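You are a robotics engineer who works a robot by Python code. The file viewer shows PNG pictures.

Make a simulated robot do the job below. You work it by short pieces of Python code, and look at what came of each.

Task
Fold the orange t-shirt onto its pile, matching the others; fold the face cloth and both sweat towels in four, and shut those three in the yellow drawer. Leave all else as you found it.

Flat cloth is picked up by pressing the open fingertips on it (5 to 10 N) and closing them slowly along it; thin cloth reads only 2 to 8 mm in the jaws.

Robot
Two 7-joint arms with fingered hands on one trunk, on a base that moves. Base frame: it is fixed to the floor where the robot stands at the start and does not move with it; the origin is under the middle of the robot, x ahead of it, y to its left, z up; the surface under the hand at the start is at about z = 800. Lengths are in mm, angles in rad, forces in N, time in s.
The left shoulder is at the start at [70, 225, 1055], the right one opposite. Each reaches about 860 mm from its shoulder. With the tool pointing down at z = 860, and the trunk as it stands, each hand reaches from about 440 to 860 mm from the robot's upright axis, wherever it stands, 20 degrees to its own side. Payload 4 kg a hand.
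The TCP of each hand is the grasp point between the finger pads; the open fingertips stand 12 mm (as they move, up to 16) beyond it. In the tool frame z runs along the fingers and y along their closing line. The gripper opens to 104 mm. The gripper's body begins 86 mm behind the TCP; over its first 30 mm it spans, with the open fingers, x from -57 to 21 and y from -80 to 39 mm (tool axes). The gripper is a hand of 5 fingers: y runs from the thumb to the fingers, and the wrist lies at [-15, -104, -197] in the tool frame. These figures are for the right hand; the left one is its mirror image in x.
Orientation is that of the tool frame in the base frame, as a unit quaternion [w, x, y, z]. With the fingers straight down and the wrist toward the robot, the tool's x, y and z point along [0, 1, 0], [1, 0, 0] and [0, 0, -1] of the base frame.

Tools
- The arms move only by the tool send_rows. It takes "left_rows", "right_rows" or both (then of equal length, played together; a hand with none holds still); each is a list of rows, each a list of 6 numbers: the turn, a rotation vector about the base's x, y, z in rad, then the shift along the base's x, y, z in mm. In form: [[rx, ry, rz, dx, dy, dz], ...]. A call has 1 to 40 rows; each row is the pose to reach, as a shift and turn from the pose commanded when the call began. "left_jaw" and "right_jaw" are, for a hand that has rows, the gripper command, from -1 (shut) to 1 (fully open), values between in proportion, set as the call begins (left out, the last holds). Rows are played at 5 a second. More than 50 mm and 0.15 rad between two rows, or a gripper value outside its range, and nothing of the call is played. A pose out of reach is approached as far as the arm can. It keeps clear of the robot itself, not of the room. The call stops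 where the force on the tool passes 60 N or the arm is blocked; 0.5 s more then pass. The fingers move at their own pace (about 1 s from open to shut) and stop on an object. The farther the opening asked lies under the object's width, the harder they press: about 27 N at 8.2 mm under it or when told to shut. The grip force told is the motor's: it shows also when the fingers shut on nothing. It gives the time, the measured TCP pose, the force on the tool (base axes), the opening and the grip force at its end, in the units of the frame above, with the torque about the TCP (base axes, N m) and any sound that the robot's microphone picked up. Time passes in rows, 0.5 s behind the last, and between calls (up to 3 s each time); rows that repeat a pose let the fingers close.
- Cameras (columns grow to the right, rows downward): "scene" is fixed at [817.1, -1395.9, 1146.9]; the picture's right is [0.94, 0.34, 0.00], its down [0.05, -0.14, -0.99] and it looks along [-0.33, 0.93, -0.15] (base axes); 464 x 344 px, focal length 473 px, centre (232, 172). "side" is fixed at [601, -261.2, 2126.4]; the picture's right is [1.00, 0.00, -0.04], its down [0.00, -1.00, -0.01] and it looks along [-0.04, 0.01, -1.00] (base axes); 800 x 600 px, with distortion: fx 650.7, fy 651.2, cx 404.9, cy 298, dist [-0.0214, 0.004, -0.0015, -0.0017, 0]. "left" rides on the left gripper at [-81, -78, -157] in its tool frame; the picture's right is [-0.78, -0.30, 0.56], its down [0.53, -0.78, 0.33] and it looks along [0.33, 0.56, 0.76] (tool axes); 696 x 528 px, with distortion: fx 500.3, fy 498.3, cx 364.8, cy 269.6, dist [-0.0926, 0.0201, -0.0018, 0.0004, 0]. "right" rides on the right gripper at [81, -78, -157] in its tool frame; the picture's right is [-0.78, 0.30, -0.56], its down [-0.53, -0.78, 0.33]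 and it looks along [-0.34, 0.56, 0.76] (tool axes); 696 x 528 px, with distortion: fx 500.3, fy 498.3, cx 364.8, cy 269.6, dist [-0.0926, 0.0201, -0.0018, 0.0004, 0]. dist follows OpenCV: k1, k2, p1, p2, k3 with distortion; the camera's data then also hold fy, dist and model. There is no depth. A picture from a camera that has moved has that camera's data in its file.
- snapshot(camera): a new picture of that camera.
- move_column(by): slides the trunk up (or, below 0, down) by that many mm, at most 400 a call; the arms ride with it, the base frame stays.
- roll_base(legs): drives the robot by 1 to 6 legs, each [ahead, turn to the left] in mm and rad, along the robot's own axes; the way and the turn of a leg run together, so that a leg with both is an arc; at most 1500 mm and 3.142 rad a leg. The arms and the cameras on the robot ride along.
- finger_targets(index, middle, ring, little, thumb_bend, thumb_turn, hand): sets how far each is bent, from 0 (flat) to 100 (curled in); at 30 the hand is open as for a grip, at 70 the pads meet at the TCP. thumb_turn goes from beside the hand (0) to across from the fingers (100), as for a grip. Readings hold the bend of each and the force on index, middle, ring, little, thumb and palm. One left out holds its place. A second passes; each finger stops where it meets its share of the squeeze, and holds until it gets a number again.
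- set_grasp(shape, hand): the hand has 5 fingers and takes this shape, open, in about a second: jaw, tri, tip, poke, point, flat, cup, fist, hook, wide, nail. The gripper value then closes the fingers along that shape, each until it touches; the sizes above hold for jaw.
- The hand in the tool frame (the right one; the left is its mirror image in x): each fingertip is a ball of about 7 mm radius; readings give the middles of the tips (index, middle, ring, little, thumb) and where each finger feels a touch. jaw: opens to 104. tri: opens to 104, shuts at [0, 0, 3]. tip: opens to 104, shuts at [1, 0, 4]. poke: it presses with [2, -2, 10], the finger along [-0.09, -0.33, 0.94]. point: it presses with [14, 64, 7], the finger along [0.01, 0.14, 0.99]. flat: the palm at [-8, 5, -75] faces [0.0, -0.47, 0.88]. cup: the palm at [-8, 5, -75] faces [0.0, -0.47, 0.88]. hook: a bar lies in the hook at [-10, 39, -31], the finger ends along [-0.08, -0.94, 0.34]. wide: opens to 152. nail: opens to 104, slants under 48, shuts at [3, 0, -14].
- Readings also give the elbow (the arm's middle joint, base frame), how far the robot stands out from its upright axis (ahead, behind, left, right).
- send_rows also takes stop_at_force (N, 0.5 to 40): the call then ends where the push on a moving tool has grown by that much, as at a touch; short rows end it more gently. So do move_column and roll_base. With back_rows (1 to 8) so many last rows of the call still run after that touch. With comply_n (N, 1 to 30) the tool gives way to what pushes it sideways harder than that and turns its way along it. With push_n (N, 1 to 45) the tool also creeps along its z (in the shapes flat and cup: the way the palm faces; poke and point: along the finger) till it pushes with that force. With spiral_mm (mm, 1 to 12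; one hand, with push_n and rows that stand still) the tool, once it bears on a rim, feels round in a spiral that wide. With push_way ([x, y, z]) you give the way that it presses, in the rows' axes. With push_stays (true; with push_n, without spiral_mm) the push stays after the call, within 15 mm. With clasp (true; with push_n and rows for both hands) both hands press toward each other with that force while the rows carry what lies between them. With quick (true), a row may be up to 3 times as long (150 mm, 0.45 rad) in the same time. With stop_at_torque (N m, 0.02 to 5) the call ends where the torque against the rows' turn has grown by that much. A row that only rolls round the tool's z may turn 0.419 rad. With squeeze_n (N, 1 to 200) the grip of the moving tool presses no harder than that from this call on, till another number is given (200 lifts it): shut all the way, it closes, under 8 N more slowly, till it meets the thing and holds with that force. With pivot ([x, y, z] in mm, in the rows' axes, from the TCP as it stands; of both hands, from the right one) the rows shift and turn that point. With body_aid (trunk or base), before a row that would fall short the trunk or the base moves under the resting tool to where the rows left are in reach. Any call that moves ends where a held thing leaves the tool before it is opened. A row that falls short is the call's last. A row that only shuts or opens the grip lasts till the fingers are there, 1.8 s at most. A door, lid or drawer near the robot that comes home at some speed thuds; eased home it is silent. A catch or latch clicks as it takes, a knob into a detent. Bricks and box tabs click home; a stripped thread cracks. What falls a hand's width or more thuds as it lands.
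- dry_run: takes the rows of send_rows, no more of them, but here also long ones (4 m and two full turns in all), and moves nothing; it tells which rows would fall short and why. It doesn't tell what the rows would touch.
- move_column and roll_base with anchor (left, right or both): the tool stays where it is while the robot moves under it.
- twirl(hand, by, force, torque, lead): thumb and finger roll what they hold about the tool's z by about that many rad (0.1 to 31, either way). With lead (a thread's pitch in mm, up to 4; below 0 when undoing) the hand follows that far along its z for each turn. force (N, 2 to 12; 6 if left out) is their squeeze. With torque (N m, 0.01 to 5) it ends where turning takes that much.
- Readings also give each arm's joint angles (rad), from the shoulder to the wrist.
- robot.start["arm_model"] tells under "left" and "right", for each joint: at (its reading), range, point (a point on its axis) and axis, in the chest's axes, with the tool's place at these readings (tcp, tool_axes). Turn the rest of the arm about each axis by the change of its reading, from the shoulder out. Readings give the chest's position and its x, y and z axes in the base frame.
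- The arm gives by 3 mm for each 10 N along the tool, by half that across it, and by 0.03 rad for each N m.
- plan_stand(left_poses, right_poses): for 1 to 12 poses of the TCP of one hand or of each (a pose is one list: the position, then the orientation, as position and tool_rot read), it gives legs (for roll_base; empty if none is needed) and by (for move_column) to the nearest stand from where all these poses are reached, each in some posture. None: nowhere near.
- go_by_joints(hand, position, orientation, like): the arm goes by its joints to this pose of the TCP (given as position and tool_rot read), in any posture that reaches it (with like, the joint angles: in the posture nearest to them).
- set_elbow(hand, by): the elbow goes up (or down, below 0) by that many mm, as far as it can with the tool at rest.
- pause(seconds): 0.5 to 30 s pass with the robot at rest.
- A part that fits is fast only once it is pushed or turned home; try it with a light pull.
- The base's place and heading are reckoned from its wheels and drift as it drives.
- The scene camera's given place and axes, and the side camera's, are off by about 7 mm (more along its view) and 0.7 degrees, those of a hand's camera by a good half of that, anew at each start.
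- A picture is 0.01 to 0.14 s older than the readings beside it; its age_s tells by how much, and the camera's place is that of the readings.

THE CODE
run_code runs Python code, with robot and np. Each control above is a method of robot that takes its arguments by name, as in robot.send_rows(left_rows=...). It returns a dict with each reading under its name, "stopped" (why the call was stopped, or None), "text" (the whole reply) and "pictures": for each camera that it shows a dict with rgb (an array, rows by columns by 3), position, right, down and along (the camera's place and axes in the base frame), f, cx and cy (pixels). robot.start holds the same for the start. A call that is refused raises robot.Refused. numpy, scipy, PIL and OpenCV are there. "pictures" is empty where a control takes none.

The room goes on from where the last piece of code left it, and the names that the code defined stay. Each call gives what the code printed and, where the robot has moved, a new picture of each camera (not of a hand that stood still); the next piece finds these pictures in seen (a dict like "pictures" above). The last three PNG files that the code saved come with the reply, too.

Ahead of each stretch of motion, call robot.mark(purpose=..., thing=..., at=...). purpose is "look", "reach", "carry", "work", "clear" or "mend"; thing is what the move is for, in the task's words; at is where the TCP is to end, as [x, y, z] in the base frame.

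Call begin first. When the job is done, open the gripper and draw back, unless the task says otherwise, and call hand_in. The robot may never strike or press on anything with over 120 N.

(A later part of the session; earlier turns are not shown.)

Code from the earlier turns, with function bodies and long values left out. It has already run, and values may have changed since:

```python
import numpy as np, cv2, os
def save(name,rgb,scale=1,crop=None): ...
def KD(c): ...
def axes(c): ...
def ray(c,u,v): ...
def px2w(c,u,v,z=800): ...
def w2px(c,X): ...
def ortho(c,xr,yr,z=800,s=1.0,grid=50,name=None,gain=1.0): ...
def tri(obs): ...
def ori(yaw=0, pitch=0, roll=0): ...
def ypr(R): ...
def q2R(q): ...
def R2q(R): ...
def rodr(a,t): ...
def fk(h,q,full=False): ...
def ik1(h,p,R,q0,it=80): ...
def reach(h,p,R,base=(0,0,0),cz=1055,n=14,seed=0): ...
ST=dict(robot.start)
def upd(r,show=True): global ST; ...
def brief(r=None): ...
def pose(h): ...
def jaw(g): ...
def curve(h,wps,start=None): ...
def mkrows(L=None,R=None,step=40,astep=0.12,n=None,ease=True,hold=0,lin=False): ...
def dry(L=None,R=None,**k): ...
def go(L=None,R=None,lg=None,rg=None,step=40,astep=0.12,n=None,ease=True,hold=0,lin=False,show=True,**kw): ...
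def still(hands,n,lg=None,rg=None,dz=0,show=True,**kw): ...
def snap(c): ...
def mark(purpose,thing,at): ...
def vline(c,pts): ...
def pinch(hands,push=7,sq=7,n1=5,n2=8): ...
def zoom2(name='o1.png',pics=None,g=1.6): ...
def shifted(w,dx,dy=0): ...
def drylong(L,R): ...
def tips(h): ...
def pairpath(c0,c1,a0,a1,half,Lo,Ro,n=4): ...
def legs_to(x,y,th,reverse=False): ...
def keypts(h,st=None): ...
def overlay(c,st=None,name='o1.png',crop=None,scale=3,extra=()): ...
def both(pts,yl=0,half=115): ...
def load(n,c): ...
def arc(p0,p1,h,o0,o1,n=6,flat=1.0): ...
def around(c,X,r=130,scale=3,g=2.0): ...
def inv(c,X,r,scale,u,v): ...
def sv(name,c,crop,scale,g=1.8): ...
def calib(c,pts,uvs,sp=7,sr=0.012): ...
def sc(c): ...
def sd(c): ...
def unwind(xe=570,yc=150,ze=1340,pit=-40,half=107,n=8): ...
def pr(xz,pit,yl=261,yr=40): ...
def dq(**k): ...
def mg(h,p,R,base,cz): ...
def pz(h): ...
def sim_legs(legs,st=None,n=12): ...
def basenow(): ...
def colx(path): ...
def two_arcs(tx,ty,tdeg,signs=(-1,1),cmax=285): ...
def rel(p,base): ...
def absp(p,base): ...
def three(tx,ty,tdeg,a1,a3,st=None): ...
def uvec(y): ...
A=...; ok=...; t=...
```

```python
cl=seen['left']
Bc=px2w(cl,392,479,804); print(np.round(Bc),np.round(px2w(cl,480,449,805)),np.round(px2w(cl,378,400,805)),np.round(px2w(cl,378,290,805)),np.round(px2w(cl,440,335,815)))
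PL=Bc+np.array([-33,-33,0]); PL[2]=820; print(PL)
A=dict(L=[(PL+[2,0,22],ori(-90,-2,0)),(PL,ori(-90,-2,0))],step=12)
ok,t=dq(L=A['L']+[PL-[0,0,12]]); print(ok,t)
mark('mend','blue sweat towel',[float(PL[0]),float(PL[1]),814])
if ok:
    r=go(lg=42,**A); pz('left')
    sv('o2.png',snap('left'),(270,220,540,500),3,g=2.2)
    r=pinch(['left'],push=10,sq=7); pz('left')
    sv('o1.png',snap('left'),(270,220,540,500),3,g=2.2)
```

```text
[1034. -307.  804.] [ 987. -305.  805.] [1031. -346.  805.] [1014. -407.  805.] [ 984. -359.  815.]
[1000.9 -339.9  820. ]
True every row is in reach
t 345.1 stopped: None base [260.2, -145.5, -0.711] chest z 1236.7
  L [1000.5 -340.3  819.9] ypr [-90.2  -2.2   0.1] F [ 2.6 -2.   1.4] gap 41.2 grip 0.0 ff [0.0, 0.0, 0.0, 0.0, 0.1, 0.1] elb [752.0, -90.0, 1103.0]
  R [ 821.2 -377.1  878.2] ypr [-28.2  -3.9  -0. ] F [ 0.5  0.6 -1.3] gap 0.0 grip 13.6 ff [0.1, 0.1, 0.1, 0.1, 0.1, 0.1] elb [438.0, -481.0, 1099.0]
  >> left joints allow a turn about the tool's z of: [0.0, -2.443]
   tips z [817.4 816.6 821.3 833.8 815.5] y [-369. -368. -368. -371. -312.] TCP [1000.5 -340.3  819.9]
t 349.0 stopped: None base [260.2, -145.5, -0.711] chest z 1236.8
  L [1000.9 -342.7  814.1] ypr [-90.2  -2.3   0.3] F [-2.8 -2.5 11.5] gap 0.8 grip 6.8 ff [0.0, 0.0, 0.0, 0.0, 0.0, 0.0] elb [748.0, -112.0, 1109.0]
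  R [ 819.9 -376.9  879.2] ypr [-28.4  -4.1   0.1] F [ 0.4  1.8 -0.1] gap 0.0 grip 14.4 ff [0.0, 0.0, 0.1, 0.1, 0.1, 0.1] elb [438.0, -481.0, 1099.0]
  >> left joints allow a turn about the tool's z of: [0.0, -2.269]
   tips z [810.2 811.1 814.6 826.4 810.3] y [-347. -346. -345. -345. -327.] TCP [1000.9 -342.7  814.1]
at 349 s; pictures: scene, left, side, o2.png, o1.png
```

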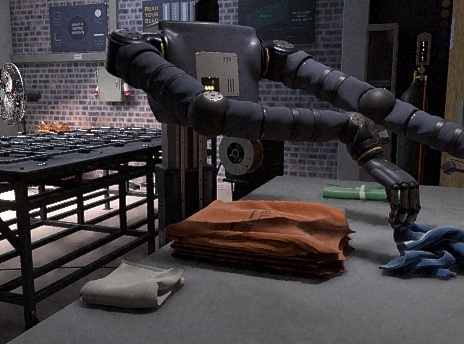

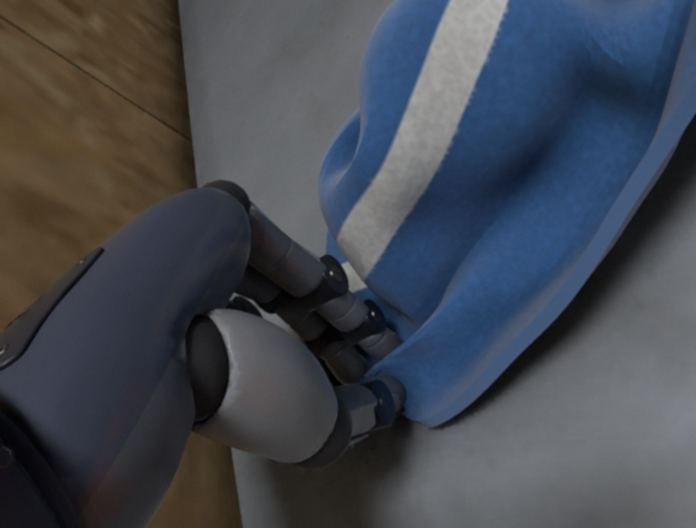

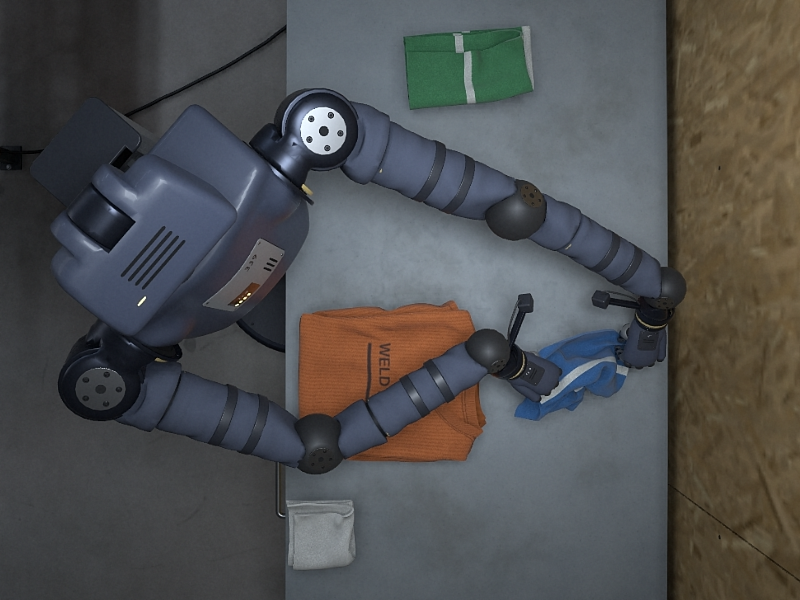

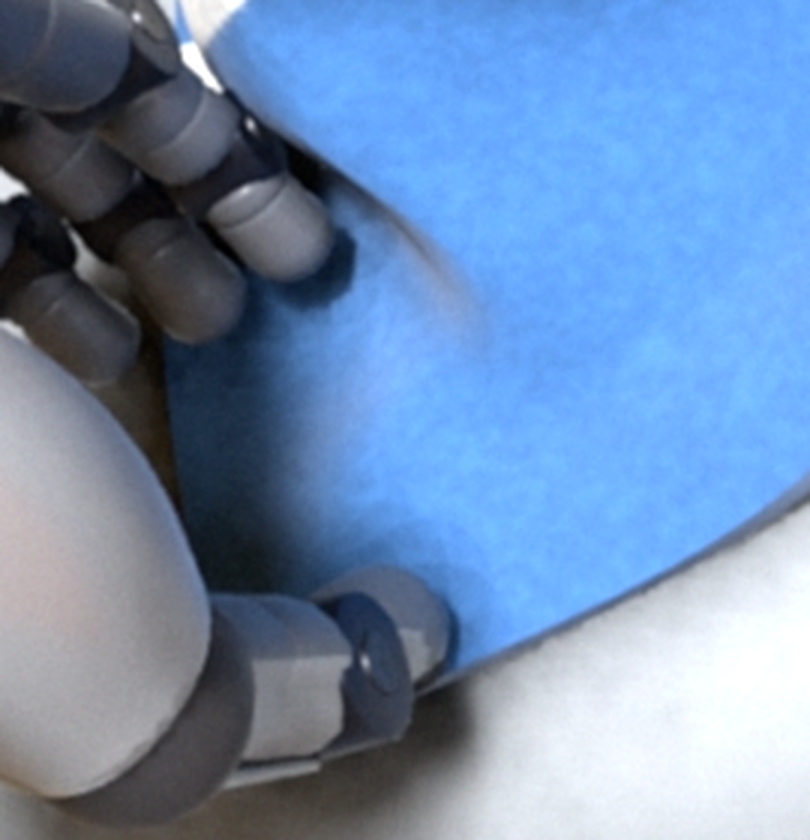

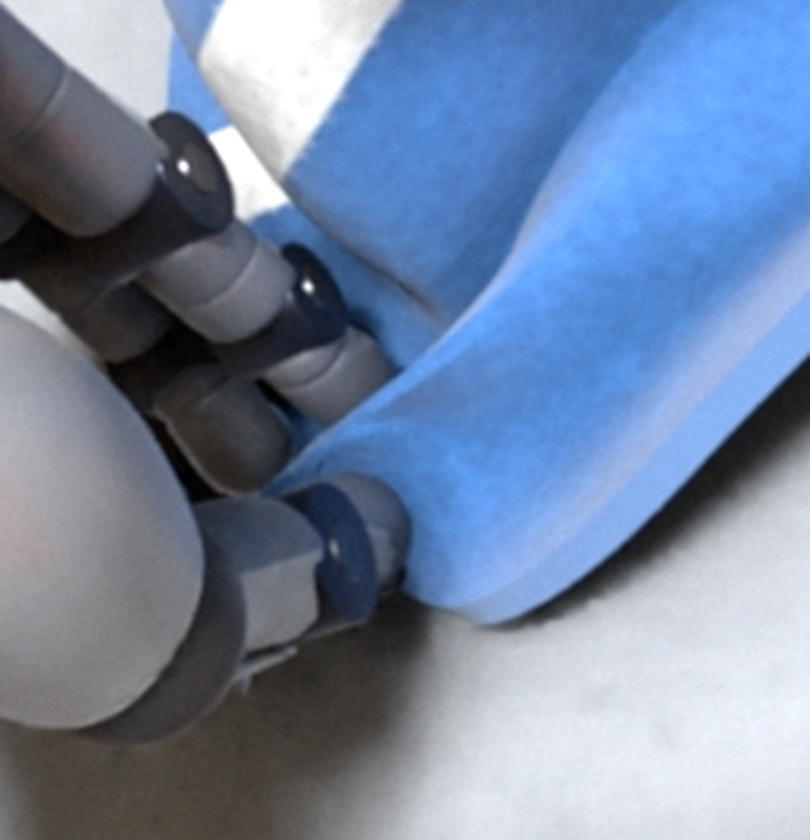

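```python
mark('work','blue sweat towel',[828,-436,1400])
A=dict(L=[(np.array([996,-343,860.]),ori(-88,-4,0)),(np.array([975,-345,1010.]),ori(-80,-14,0))],R=[(np.array([816,-380,900.]),ori(-24,-6,0)),(np.array([803,-400,1010.]),ori(-14,-14,0))],step=25)
ok,t=dq(**A); print(ok,t)
if ok:
    r=go(squeeze_n=14,**A)
    print(r['text'][:200] if r['stopped'] else '')
    sv('o1.png',snap('left'),(200,150,696,528),2,g=2.2)
```

```text
True every row is in reach
t 351.9 stopped: None base [260.2, -145.5, -0.711] chest z 1235.3
  L [ 974.7 -342.6 1003.9] ypr [-80.2 -13.7  -0.4] F [-0.1 -3.9  0.9] gap 0.0 grip 13.7 ff [0.1, 0.0, 0.0, 0.1, 0.0, 0.0] elb [766.0, 41.0, 1131.0]
  R [ 804.1 -400.  1009.3] ypr [-14.  -13.8  -0.3] F [ 1.7  1.8 -0.2] gap 0.0 grip 13.7 ff [0.0, 0.0, 0.0, 0.1, 0.0, 0.0] elb [409.0, -565.0, 1156.0]
  >> left joints allow a turn about the tool's z of: [1.047, -3.142] | right joints allow a turn about the tool's z of: [1.047, -1.92]
at 352 s; pictures: scene, right, left, side, o1.png
```

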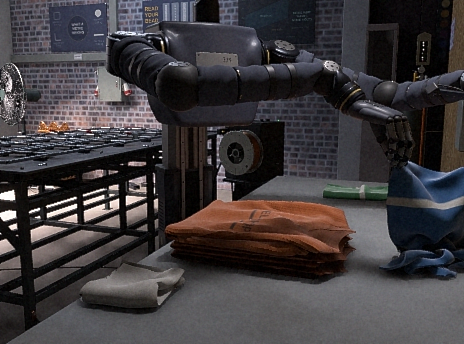

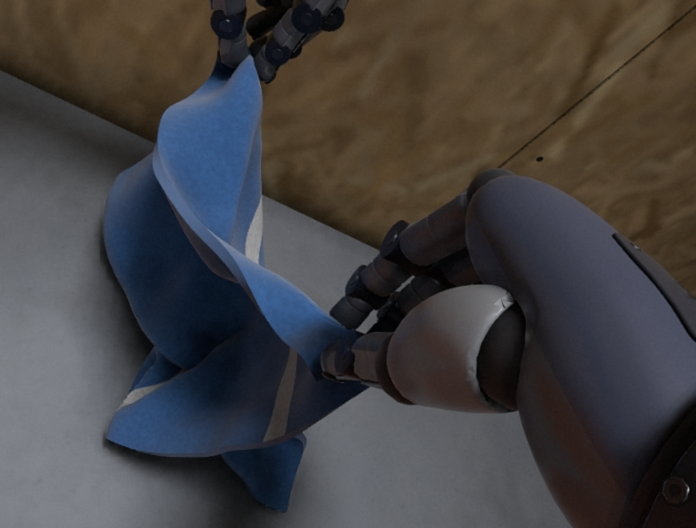

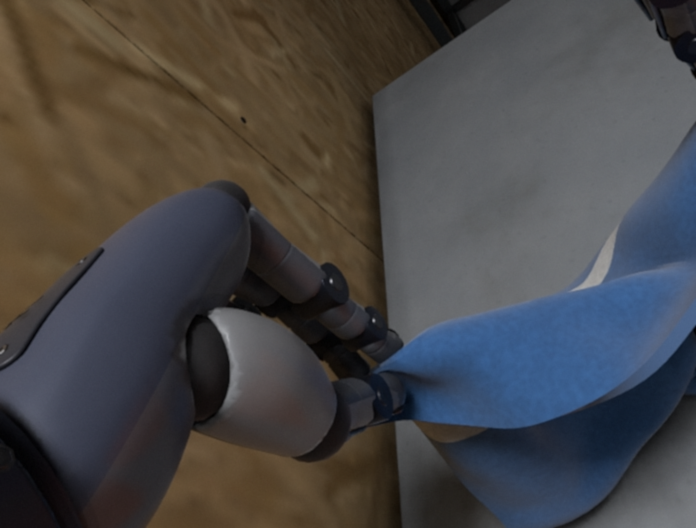

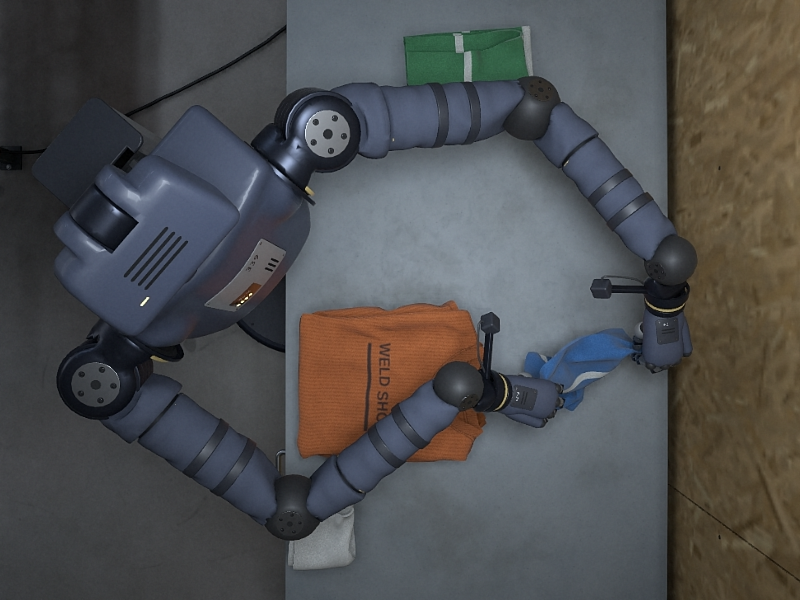

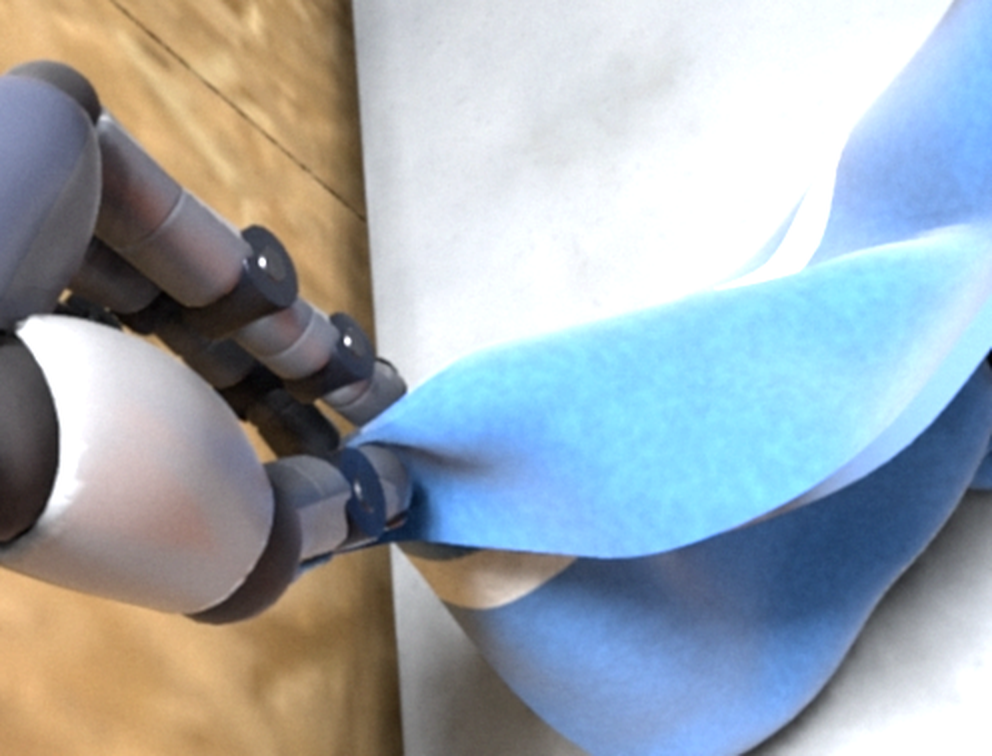

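```python
r=robot.move_column(by=205); upd(r)
bn=basenow(); hd=np.degrees(bn[2])
def pair(cx,cy,z,face,half,yl,yr,pit,base=None):
    # centre in the robot frame; face: heading of the pair in the robot frame
    base=base or basenow(); h=np.degrees(base[2]); n=np.array([-np.sin(np.radians(face)),np.cos(np.radians(face)),0])
    c=np.array([cx,cy,z]); return (absp(c+n*half,base),ori(h+face+yl,pit,0)),(absp(c-n*half,base),ori(h+face+yr,pit,0))
print(rel((pose('left')[0]+pose('right')[0])/2,bn))
W=[pair(622,215,1310,-22,93,-12,50,-20),pair(615,160,1400,0,96,-12,42,-25)]
A=dict(L=[w[0] for w in W],R=[w[1] for w in W],step=30)
ok,t=dq(**A); print(ok,t,[np.round(x[0]) for x in W[-1]])
if ok: r=go(**A)
```

```text
t 356.7 stopped: None base [260.2, -145.5, -0.711] chest z 1441.9
  L [ 975.  -343.  1207.8] ypr [-79.8 -13.7  -0.5] F [ 2.4 -1.4 -0.4] gap 0.0 grip 13.9 ff [0.0, 0.1, 0.0, 0.1, 0.0, 0.0] elb [766.0, 42.0, 1338.0]
  R [ 804.8 -400.4 1212.7] ypr [-14.  -13.7  -0.4] F [0.2 3.8 0.3] gap 0.0 grip 13.8 ff [0.0, 0.0, 0.0, 0.0, 0.0, 0.0] elb [409.0, -565.0, 1361.9]
[ 624.7  239.5 1210.2]
True every row is in reach [array([ 893., -353., 1400.]), array([ 768., -498., 1400.])]
t 359.4 stopped: None base [260.2, -145.5, -0.711] chest z 1441.9
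  L [ 893.3 -352.2 1401.1] ypr [-53.1 -24.9   0.3] F [ 0.6 -4.4 -2.6] gap 0.0 grip 14.2 ff [0.0, 0.0, 0.0, 0.0, 0.0, 0.1] elb [772.0, 73.0, 1392.0]
  R [ 767.7 -497.3 1401.5] ypr [  1.4 -25.3   0.3] F [-0.4  3.   0.5] gap 0.0 grip 14.4 ff [0.0, 0.0, 0.0, 0.0, 0.1, 0.0] elb [324.0, -647.0, 1436.0]
  >> left joints allow a turn about the tool's z of: [3.316, -2.443] | right joints allow a turn about the tool's z of: [2.793, -1.92]
at 360 s; pictures: scene, right, left, side
```

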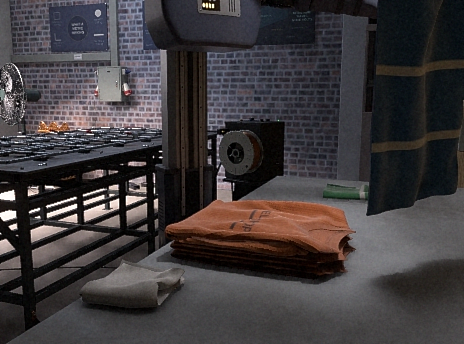

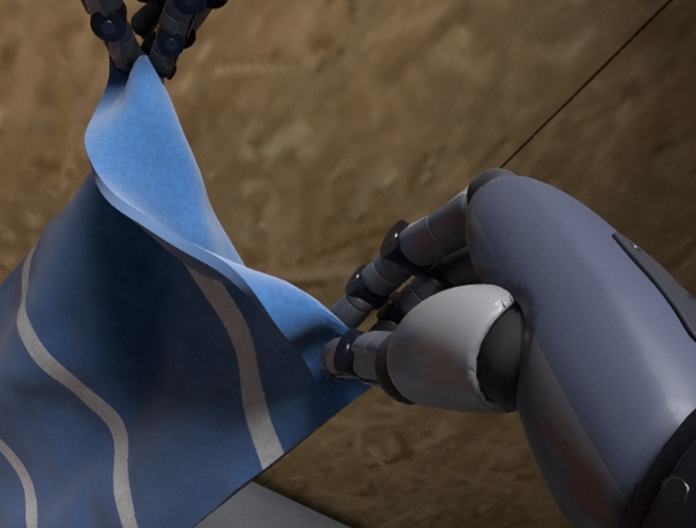

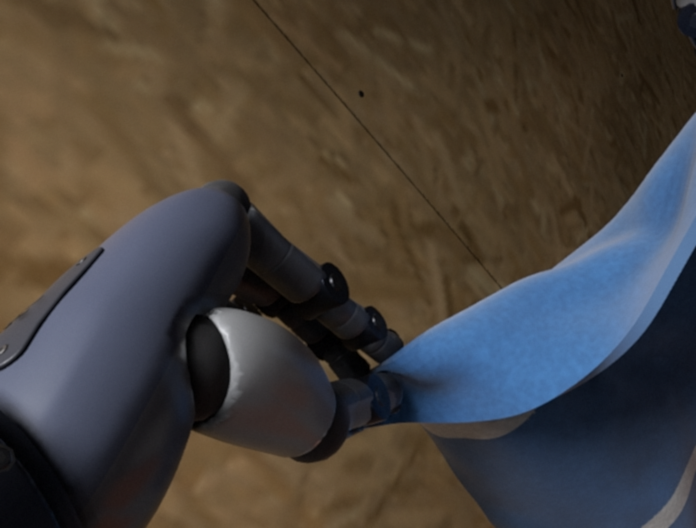

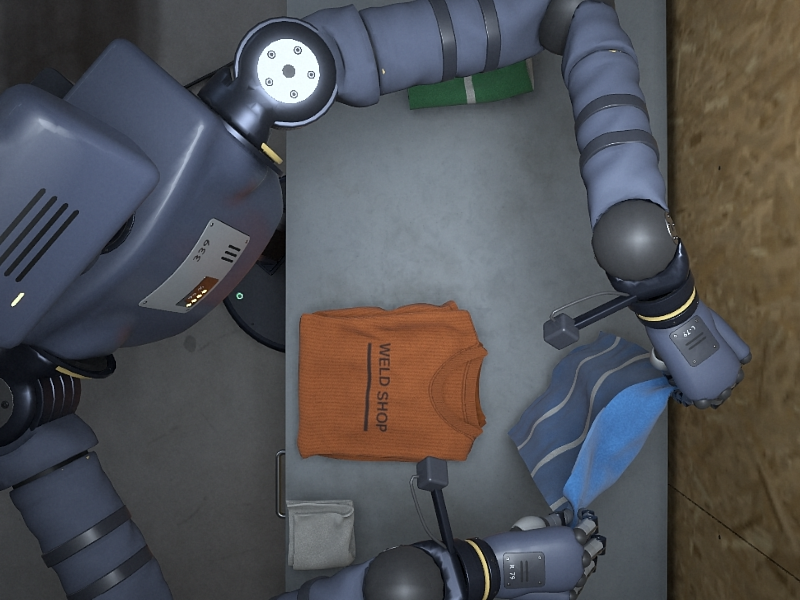

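```python
print(tri([(sc(seen['scene']),367,215),(sd(seen['side']),509,432)]))
bn=basenow(); a=-bn[2]; legs=[[-283.,float(a)]]
print(np.round(sim_legs(legs,bn)[-1],2))
mark('carry','blue sweat towel',[490,-30,1320])
r=robot.roll_base(legs=legs); upd(r)
```

```text
(array([ 760.3, -500.1,  913.5]), [array([ 0.2, -0. ]), array([-0.2,  0. ])])
[  0.4 -49.    0. ]
t 362.7 stopped: None base [-0.6, -38.0, -0.009] chest z 1441.9
  L [ 615.7  209.5 1401.8] ypr [-12.8 -25.1   0.4] F [ 3.3 -1.1 -0.2] gap 0.0 grip 13.8 ff [0.0, 0.0, 0.0, 0.0, 0.0, 0.0] elb [249.0, 456.0, 1392.0]
  R [ 613.6   17.2 1401.5] ypr [ 41.9 -25.2  -0. ] F [-0.4  3.8  0.5] gap 0.0 grip 14.4 ff [0.0, 0.1, 0.0, 0.0, 0.0, 0.0] elb [372.0, -382.0, 1436.0]
at 363 s; pictures: scene, right, left, side
```

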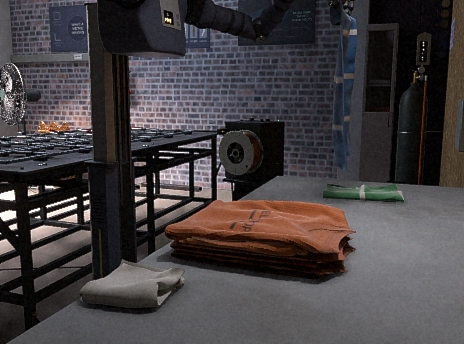

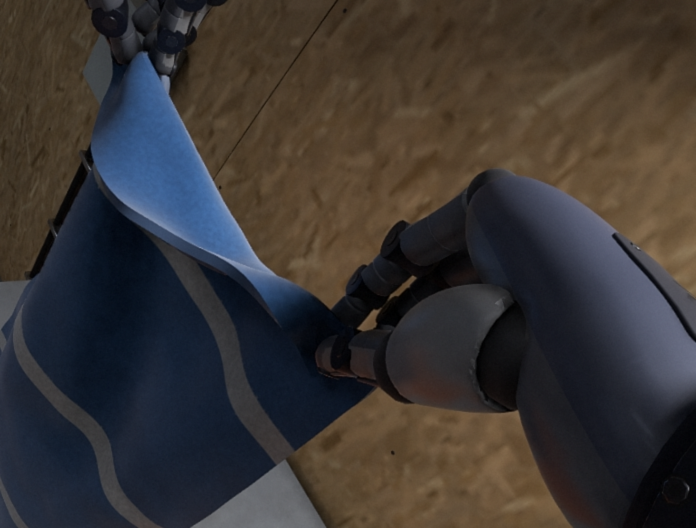

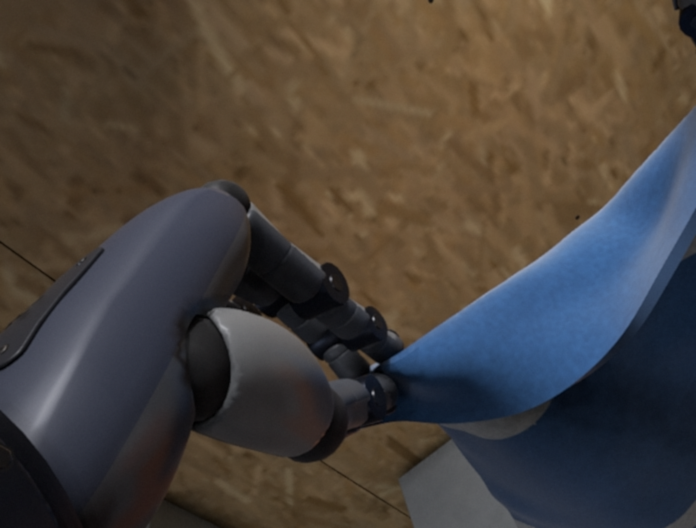

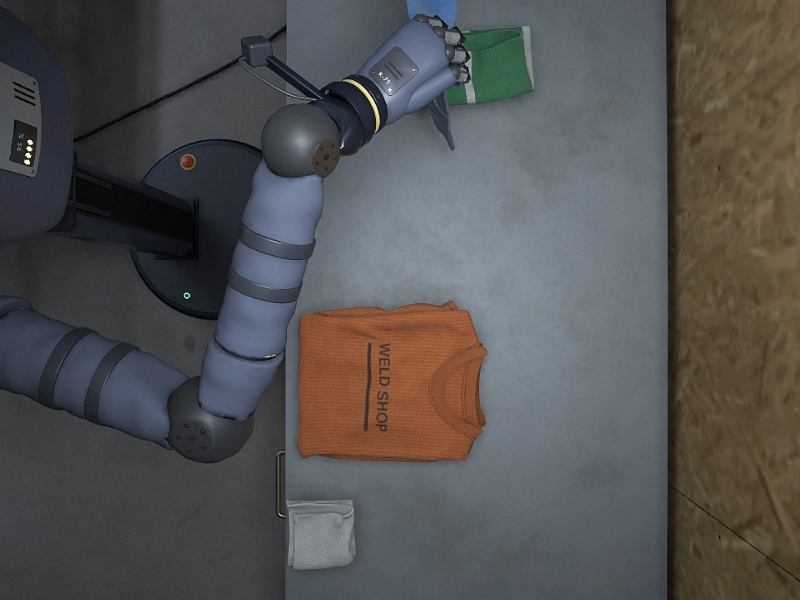

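```python
xz=[(530,1385,25),(475,1335,-28),(500,1293,-28),(560,1268,-28),(640,1215,-28),(730,1130,-28),(788,1062,-28),(810,1024,-28)]
Ls=[(np.array([x,yc+99,z]),ori(-10,-25,0)) for x,z,yc in xz]; Rs=[(np.array([x,yc-99,z]),ori(36,-25,0)) for x,z,yc in xz]
ok,t=dq(L=Ls,R=Rs,step=30); print(ok,t)
if ok:
    mark('work','blue sweat towel',[810,-28,1024])
    r=go(L=Ls,R=Rs,step=30)
    D=sd(snap('side')); overlay(D,name='o1.png',crop=(330,80,600,300),scale=4); sv('o2.png',snap('scene'),(290,100,450,240),6)
```

```text
False right hand would fall short: row 26, 27, 28 (row 26: the arm is stretched; short by 5.0 mm and 0.0 rad; the last pose is in reach with the trunk moved by -100.0 mm; with body_aid the robot looks for a place from which the rows are in reach)
at 366 s; pictures: scene, side
```

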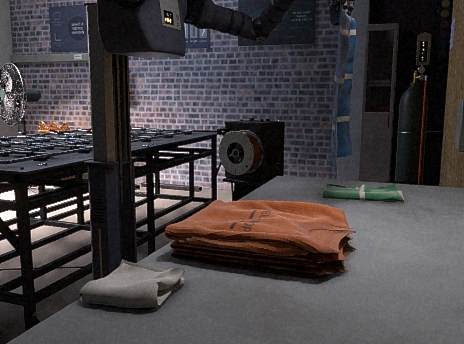

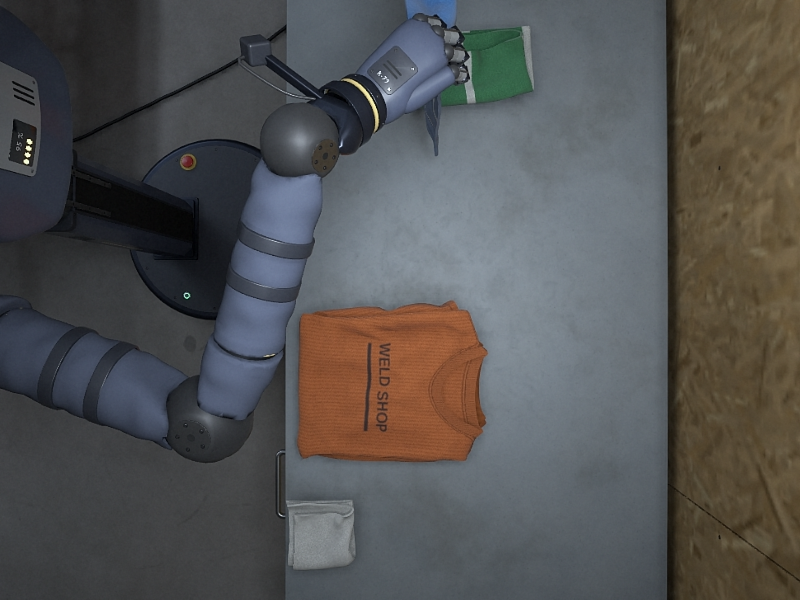

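```python
xz=[(520,1385,25,36,-25),(455,1335,-28,36,-20),(480,1293,-28,36,-20),(540,1268,-28,34,-22),(620,1215,-28,32,-25),(708,1130,-28,28,-28),(765,1062,-28,25,-30),(788,1024,-28,22,-32)]
Ls=[(np.array([x,yc+99,z]),ori(-10,p,0)) for x,z,yc,yw,p in xz]; Rs=[(np.array([x,yc-99,z]),ori(yw,p,0)) for x,z,yc,yw,p in xz]
ok,t=dq(L=Ls,R=Rs,step=28); print(ok,t)
if ok:
    mark('work','blue sweat towel',[788,-28,1024])
    r=go(L=Ls,R=Rs,step=28)
    D=sd(snap('side')); overlay(D,name='o1.png',crop=(330,80,600,300),scale=4); sv('o2.png',snap('scene'),(290,100,450,240),6)
```

```text
True every row is in reach
t 374.3 stopped: None base [-0.7, -38.0, -0.009] chest z 1442.2
  L [ 787.9   70.8 1023.4] ypr [ -9.9 -31.8  -0.1] F [ 4.5 -0.9 -1.9] gap 0.0 grip 13.8 ff [0.0, 0.0, 0.0, 0.0, 0.0, 0.0] elb [326.0, 220.0, 1239.0]
  R [ 788.3 -127.3 1024.5] ypr [ 21.8 -32.1   0.2] F [ 0.3  2.2 -2. ] gap 0.0 grip 14.4 ff [0.1, 0.1, 0.0, 0.1, 0.1, 0.1] elb [345.0, -287.0, 1271.1]
  >> left joints allow a turn about the tool's z of: [0.698, -1.047] | right joints allow a turn about the tool's z of: [0.0, 0.0]
at 375 s; pictures: scene, right, left, side, o1.png, o2.png
```

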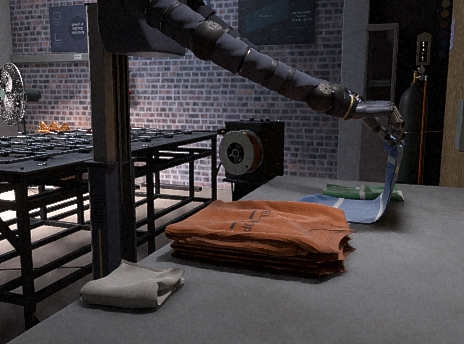

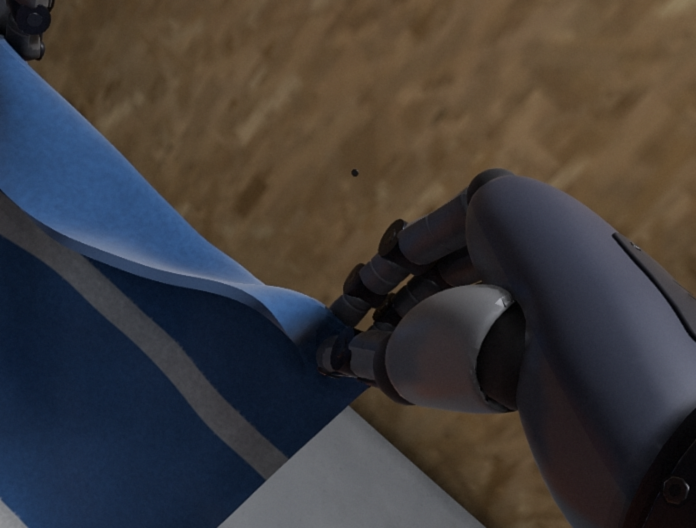

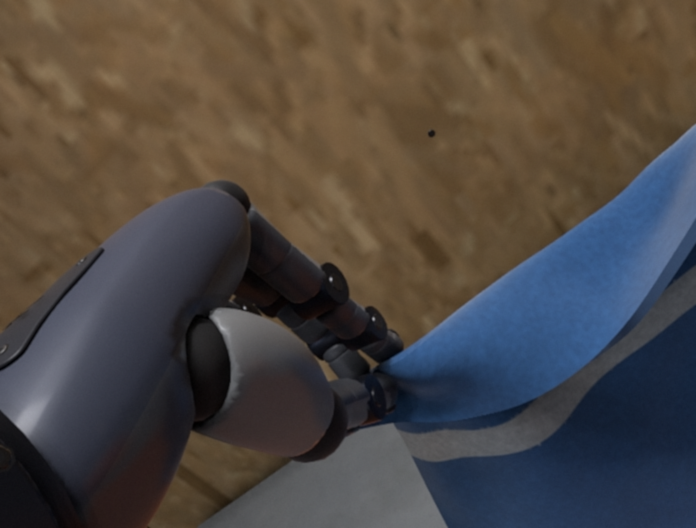

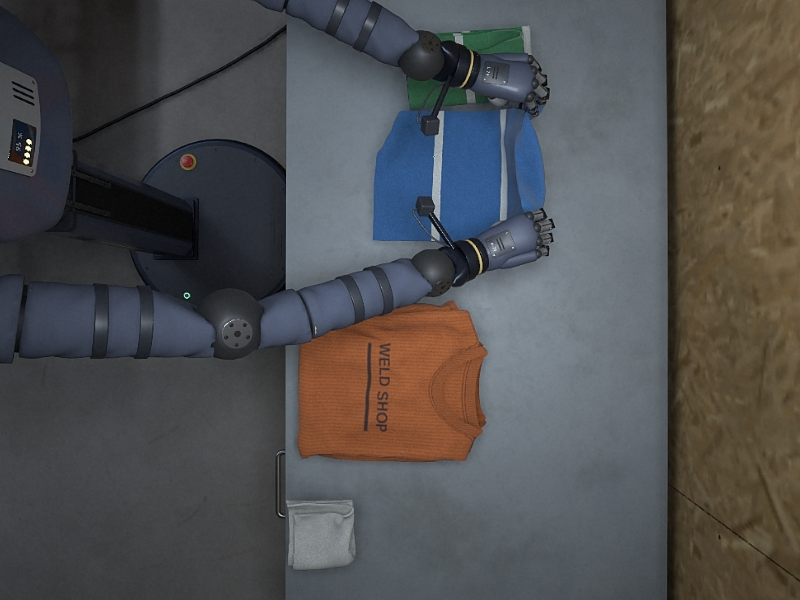

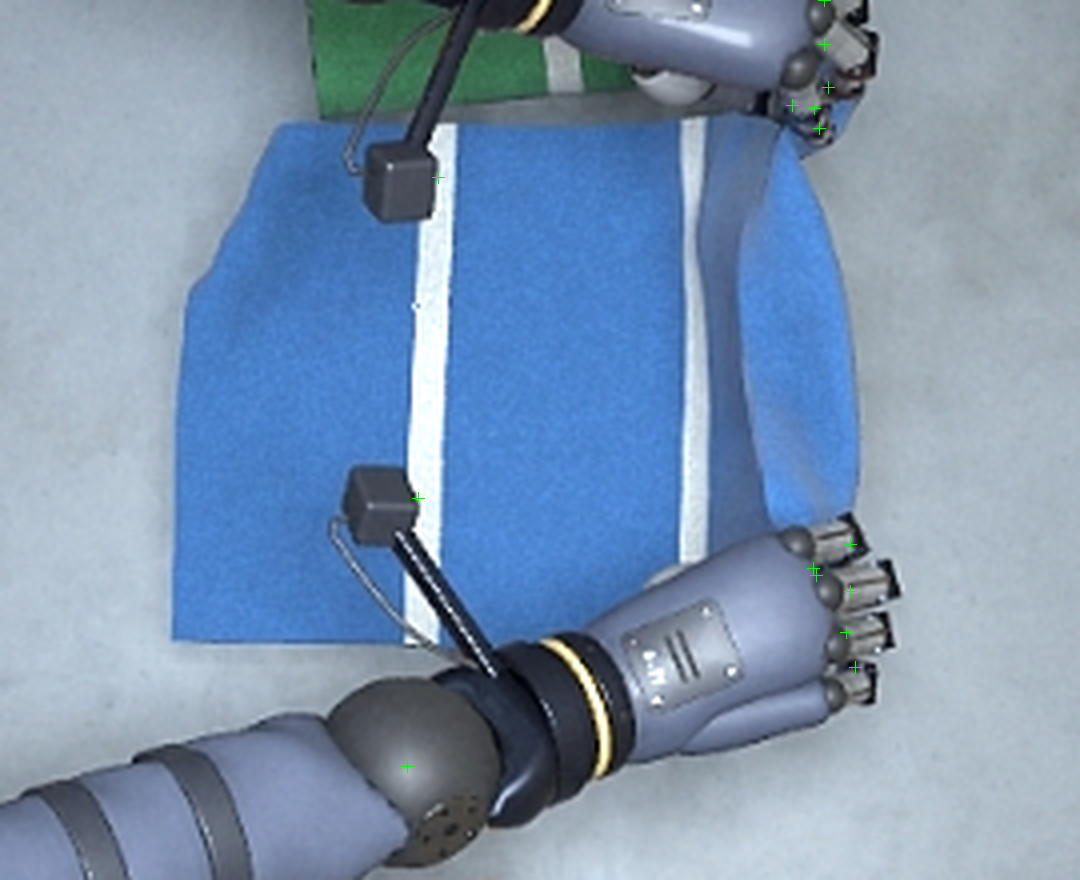

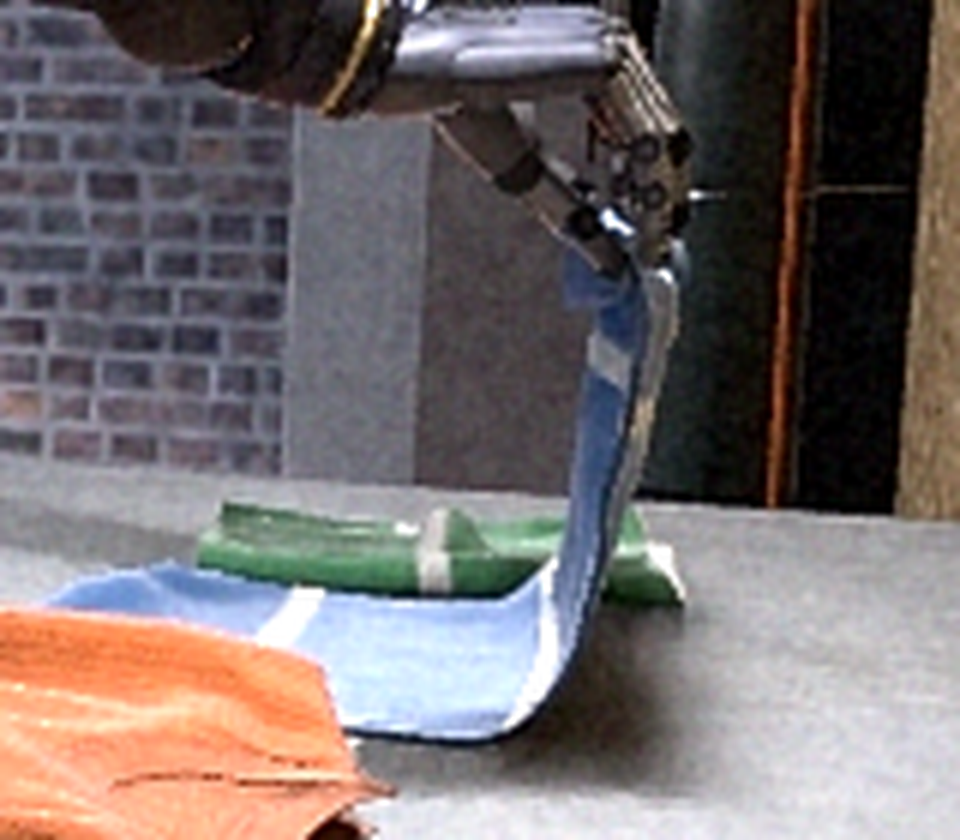

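```python
xz=[(720,1085,-32,25,-30),(610,1190,-40,30,-25),(510,1280,-50,35,-20),(452,1318,-55,36,-20)]
Ls=[(np.array([x,yc+99,z]),ori(-10,p,0)) for x,z,yc,yw,p in xz]; Rs=[(np.array([x,yc-99,z]),ori(yw,p,0)) for x,z,yc,yw,p in xz]
ok,t=dq(L=Ls,R=Rs,step=35); print(ok,t)
if ok:
    mark('mend','blue sweat towel',[452,-55,1318])
    r=go(L=Ls,R=Rs,step=35)
    sv('o1.png',snap('side'),(250,80,480,300),4); sv('o2.png',snap('scene'),(230,0,370,240),4)
```

```text
True every row is in reach
t 378.7 stopped: None base [-0.6, -38.0, -0.009] chest z 1441.8
  L [ 452.3   43.9 1318.5] ypr [-10.1 -20.   -0.1] F [ 2.9 -0.6 -2. ] gap 0.0 grip 14.2 ff [0.0, 0.0, 0.0, 0.0, 0.0, 0.0] elb [321.0, 366.0, 1331.0]
  R [ 451.4 -154.5 1317.4] ypr [ 36.  -19.9   0. ] F [-1.4  2.9 -0.2] gap 0.0 grip 14.2 ff [0.0, 0.0, 0.0, 0.1, 0.0, 0.0] elb [229.0, -544.0, 1376.0]
  >> left joints allow a turn about the tool's z of: [4.538, -1.396] | right joints allow a turn about the tool's z of: [1.92, -3.84]
at 379 s; pictures: scene, right, left, side, o1.png, o2.png
```

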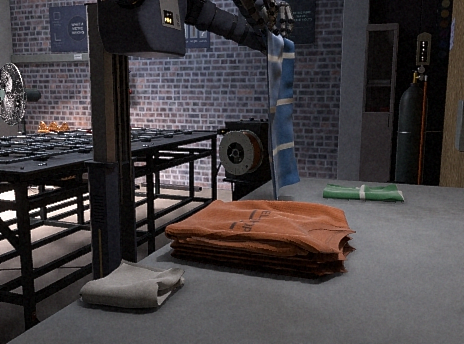

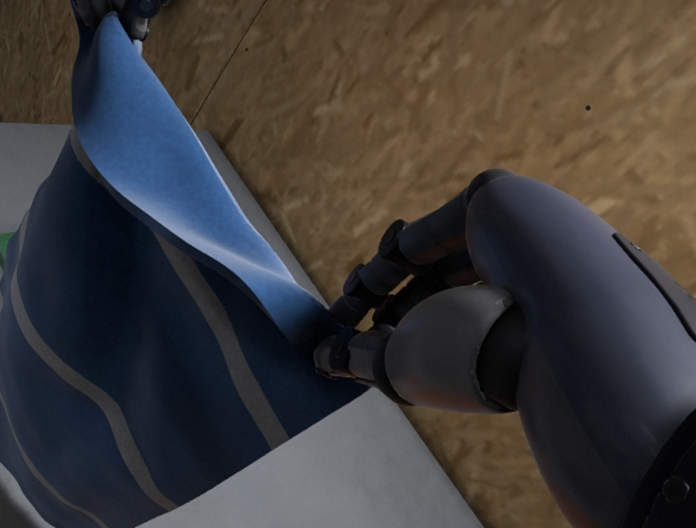

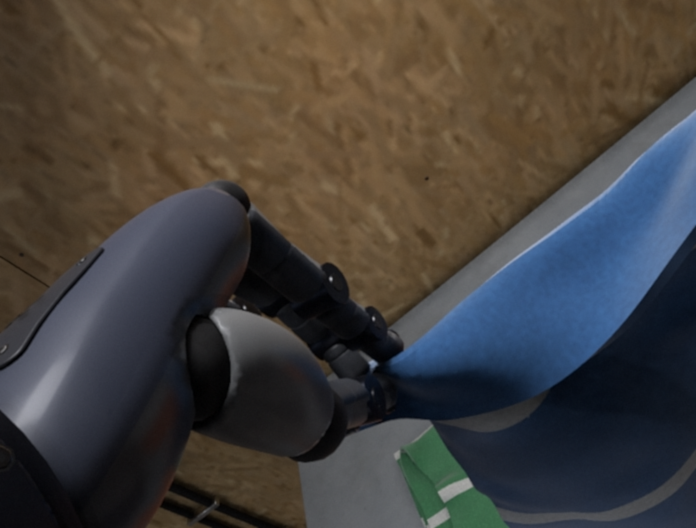

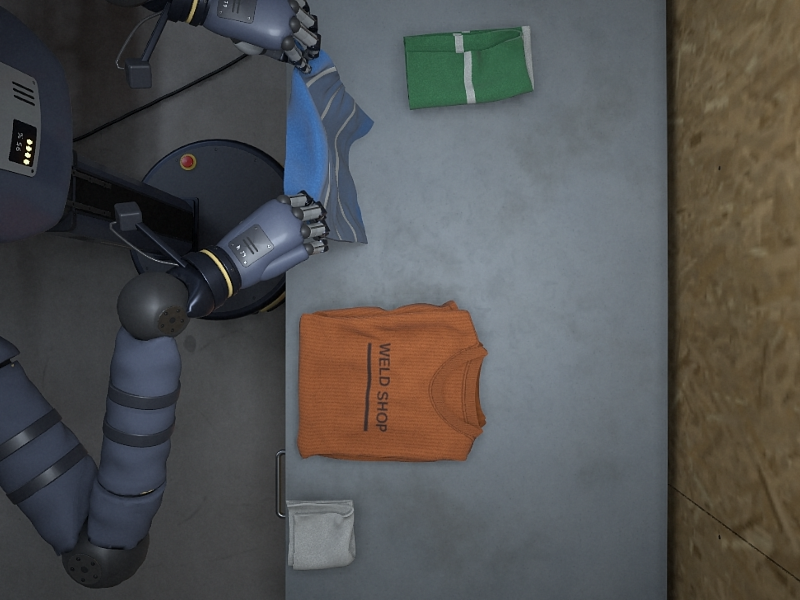

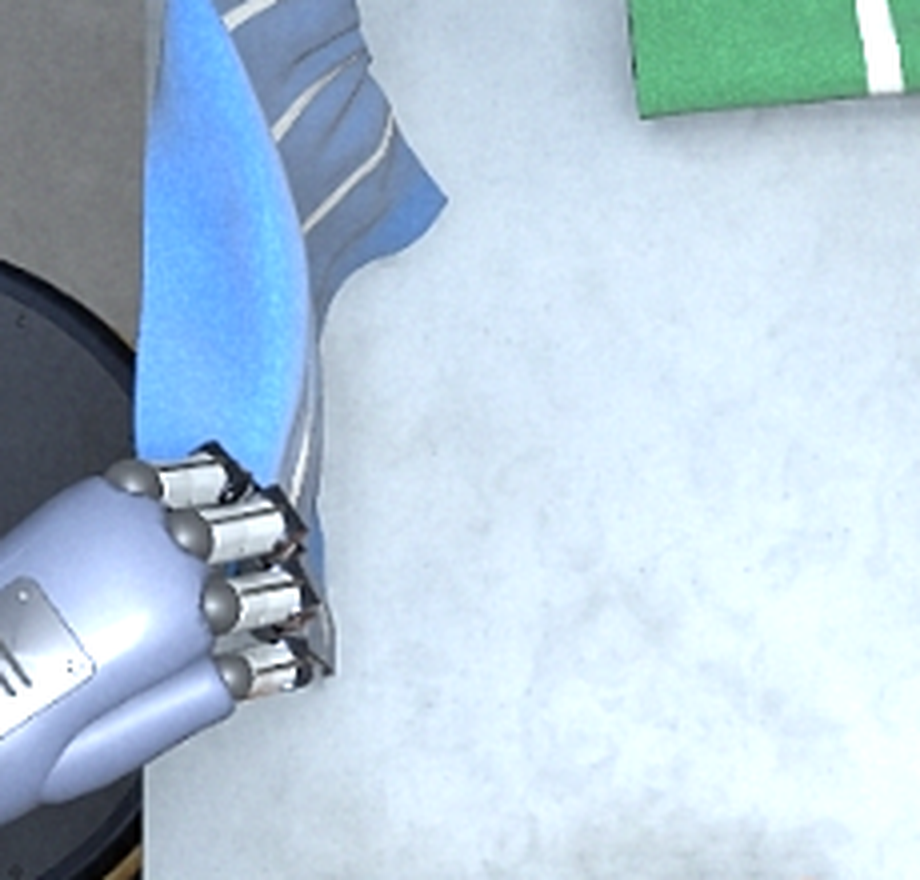

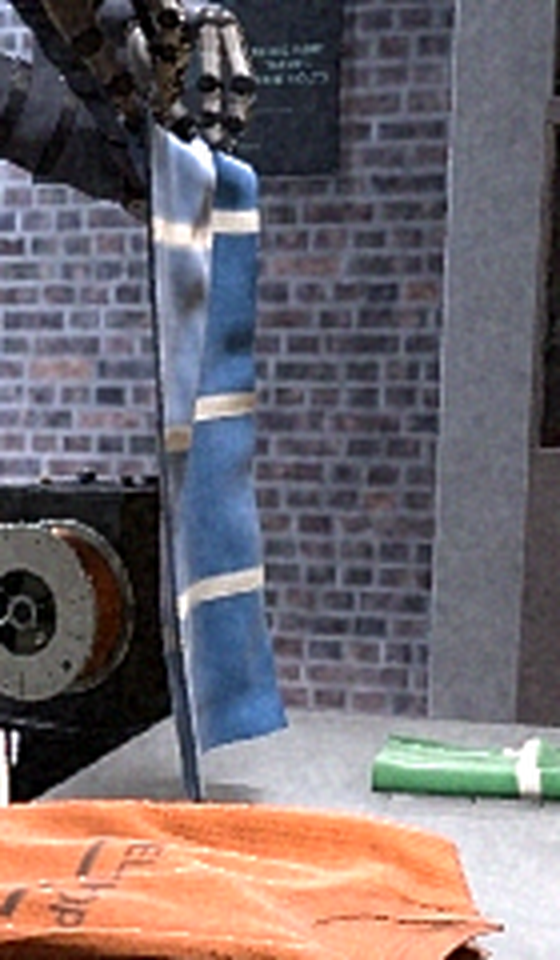

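```python
D=sd(seen['side']); print('foot behind',np.round(px2w(D,12,157,50)), ST['stands out'])
mark('mend','blue sweat towel',[250,-55,1245])
r=robot.roll_base(legs=[[-205,0.0]]); upd(r)
sv('o1.png',snap('side'),(150,80,400,300),4); sv('o2.png',snap('scene'),(150,0,330,260),3)
```

```text
foot behind [-756.  220.   50.] [500.0, 270.0, 480.0, 570.0]
t 381.5 stopped: None base [-208.8, -36.7, -0.011] chest z 1441.7
  L [ 251.7   47.  1316.9] ypr [-10.1 -19.9  -0.1] F [ 3.6 -1.  -1.2] gap 0.0 grip 14.3 ff [0.0, 0.0, 0.0, 0.1, 0.1, 0.0] elb [116.0, 369.0, 1331.0]
  R [ 250.7 -151.5 1315.4] ypr [ 35.9 -19.7   0.1] F [-2.   2.2  0.5] gap 0.0 grip 13.8 ff [0.0, 0.0, 0.0, 0.0, 0.0, 0.0] elb [23.0, -541.0, 1376.0]
at 382 s; pictures: scene, right, left, side, o1.png, o2.png
```

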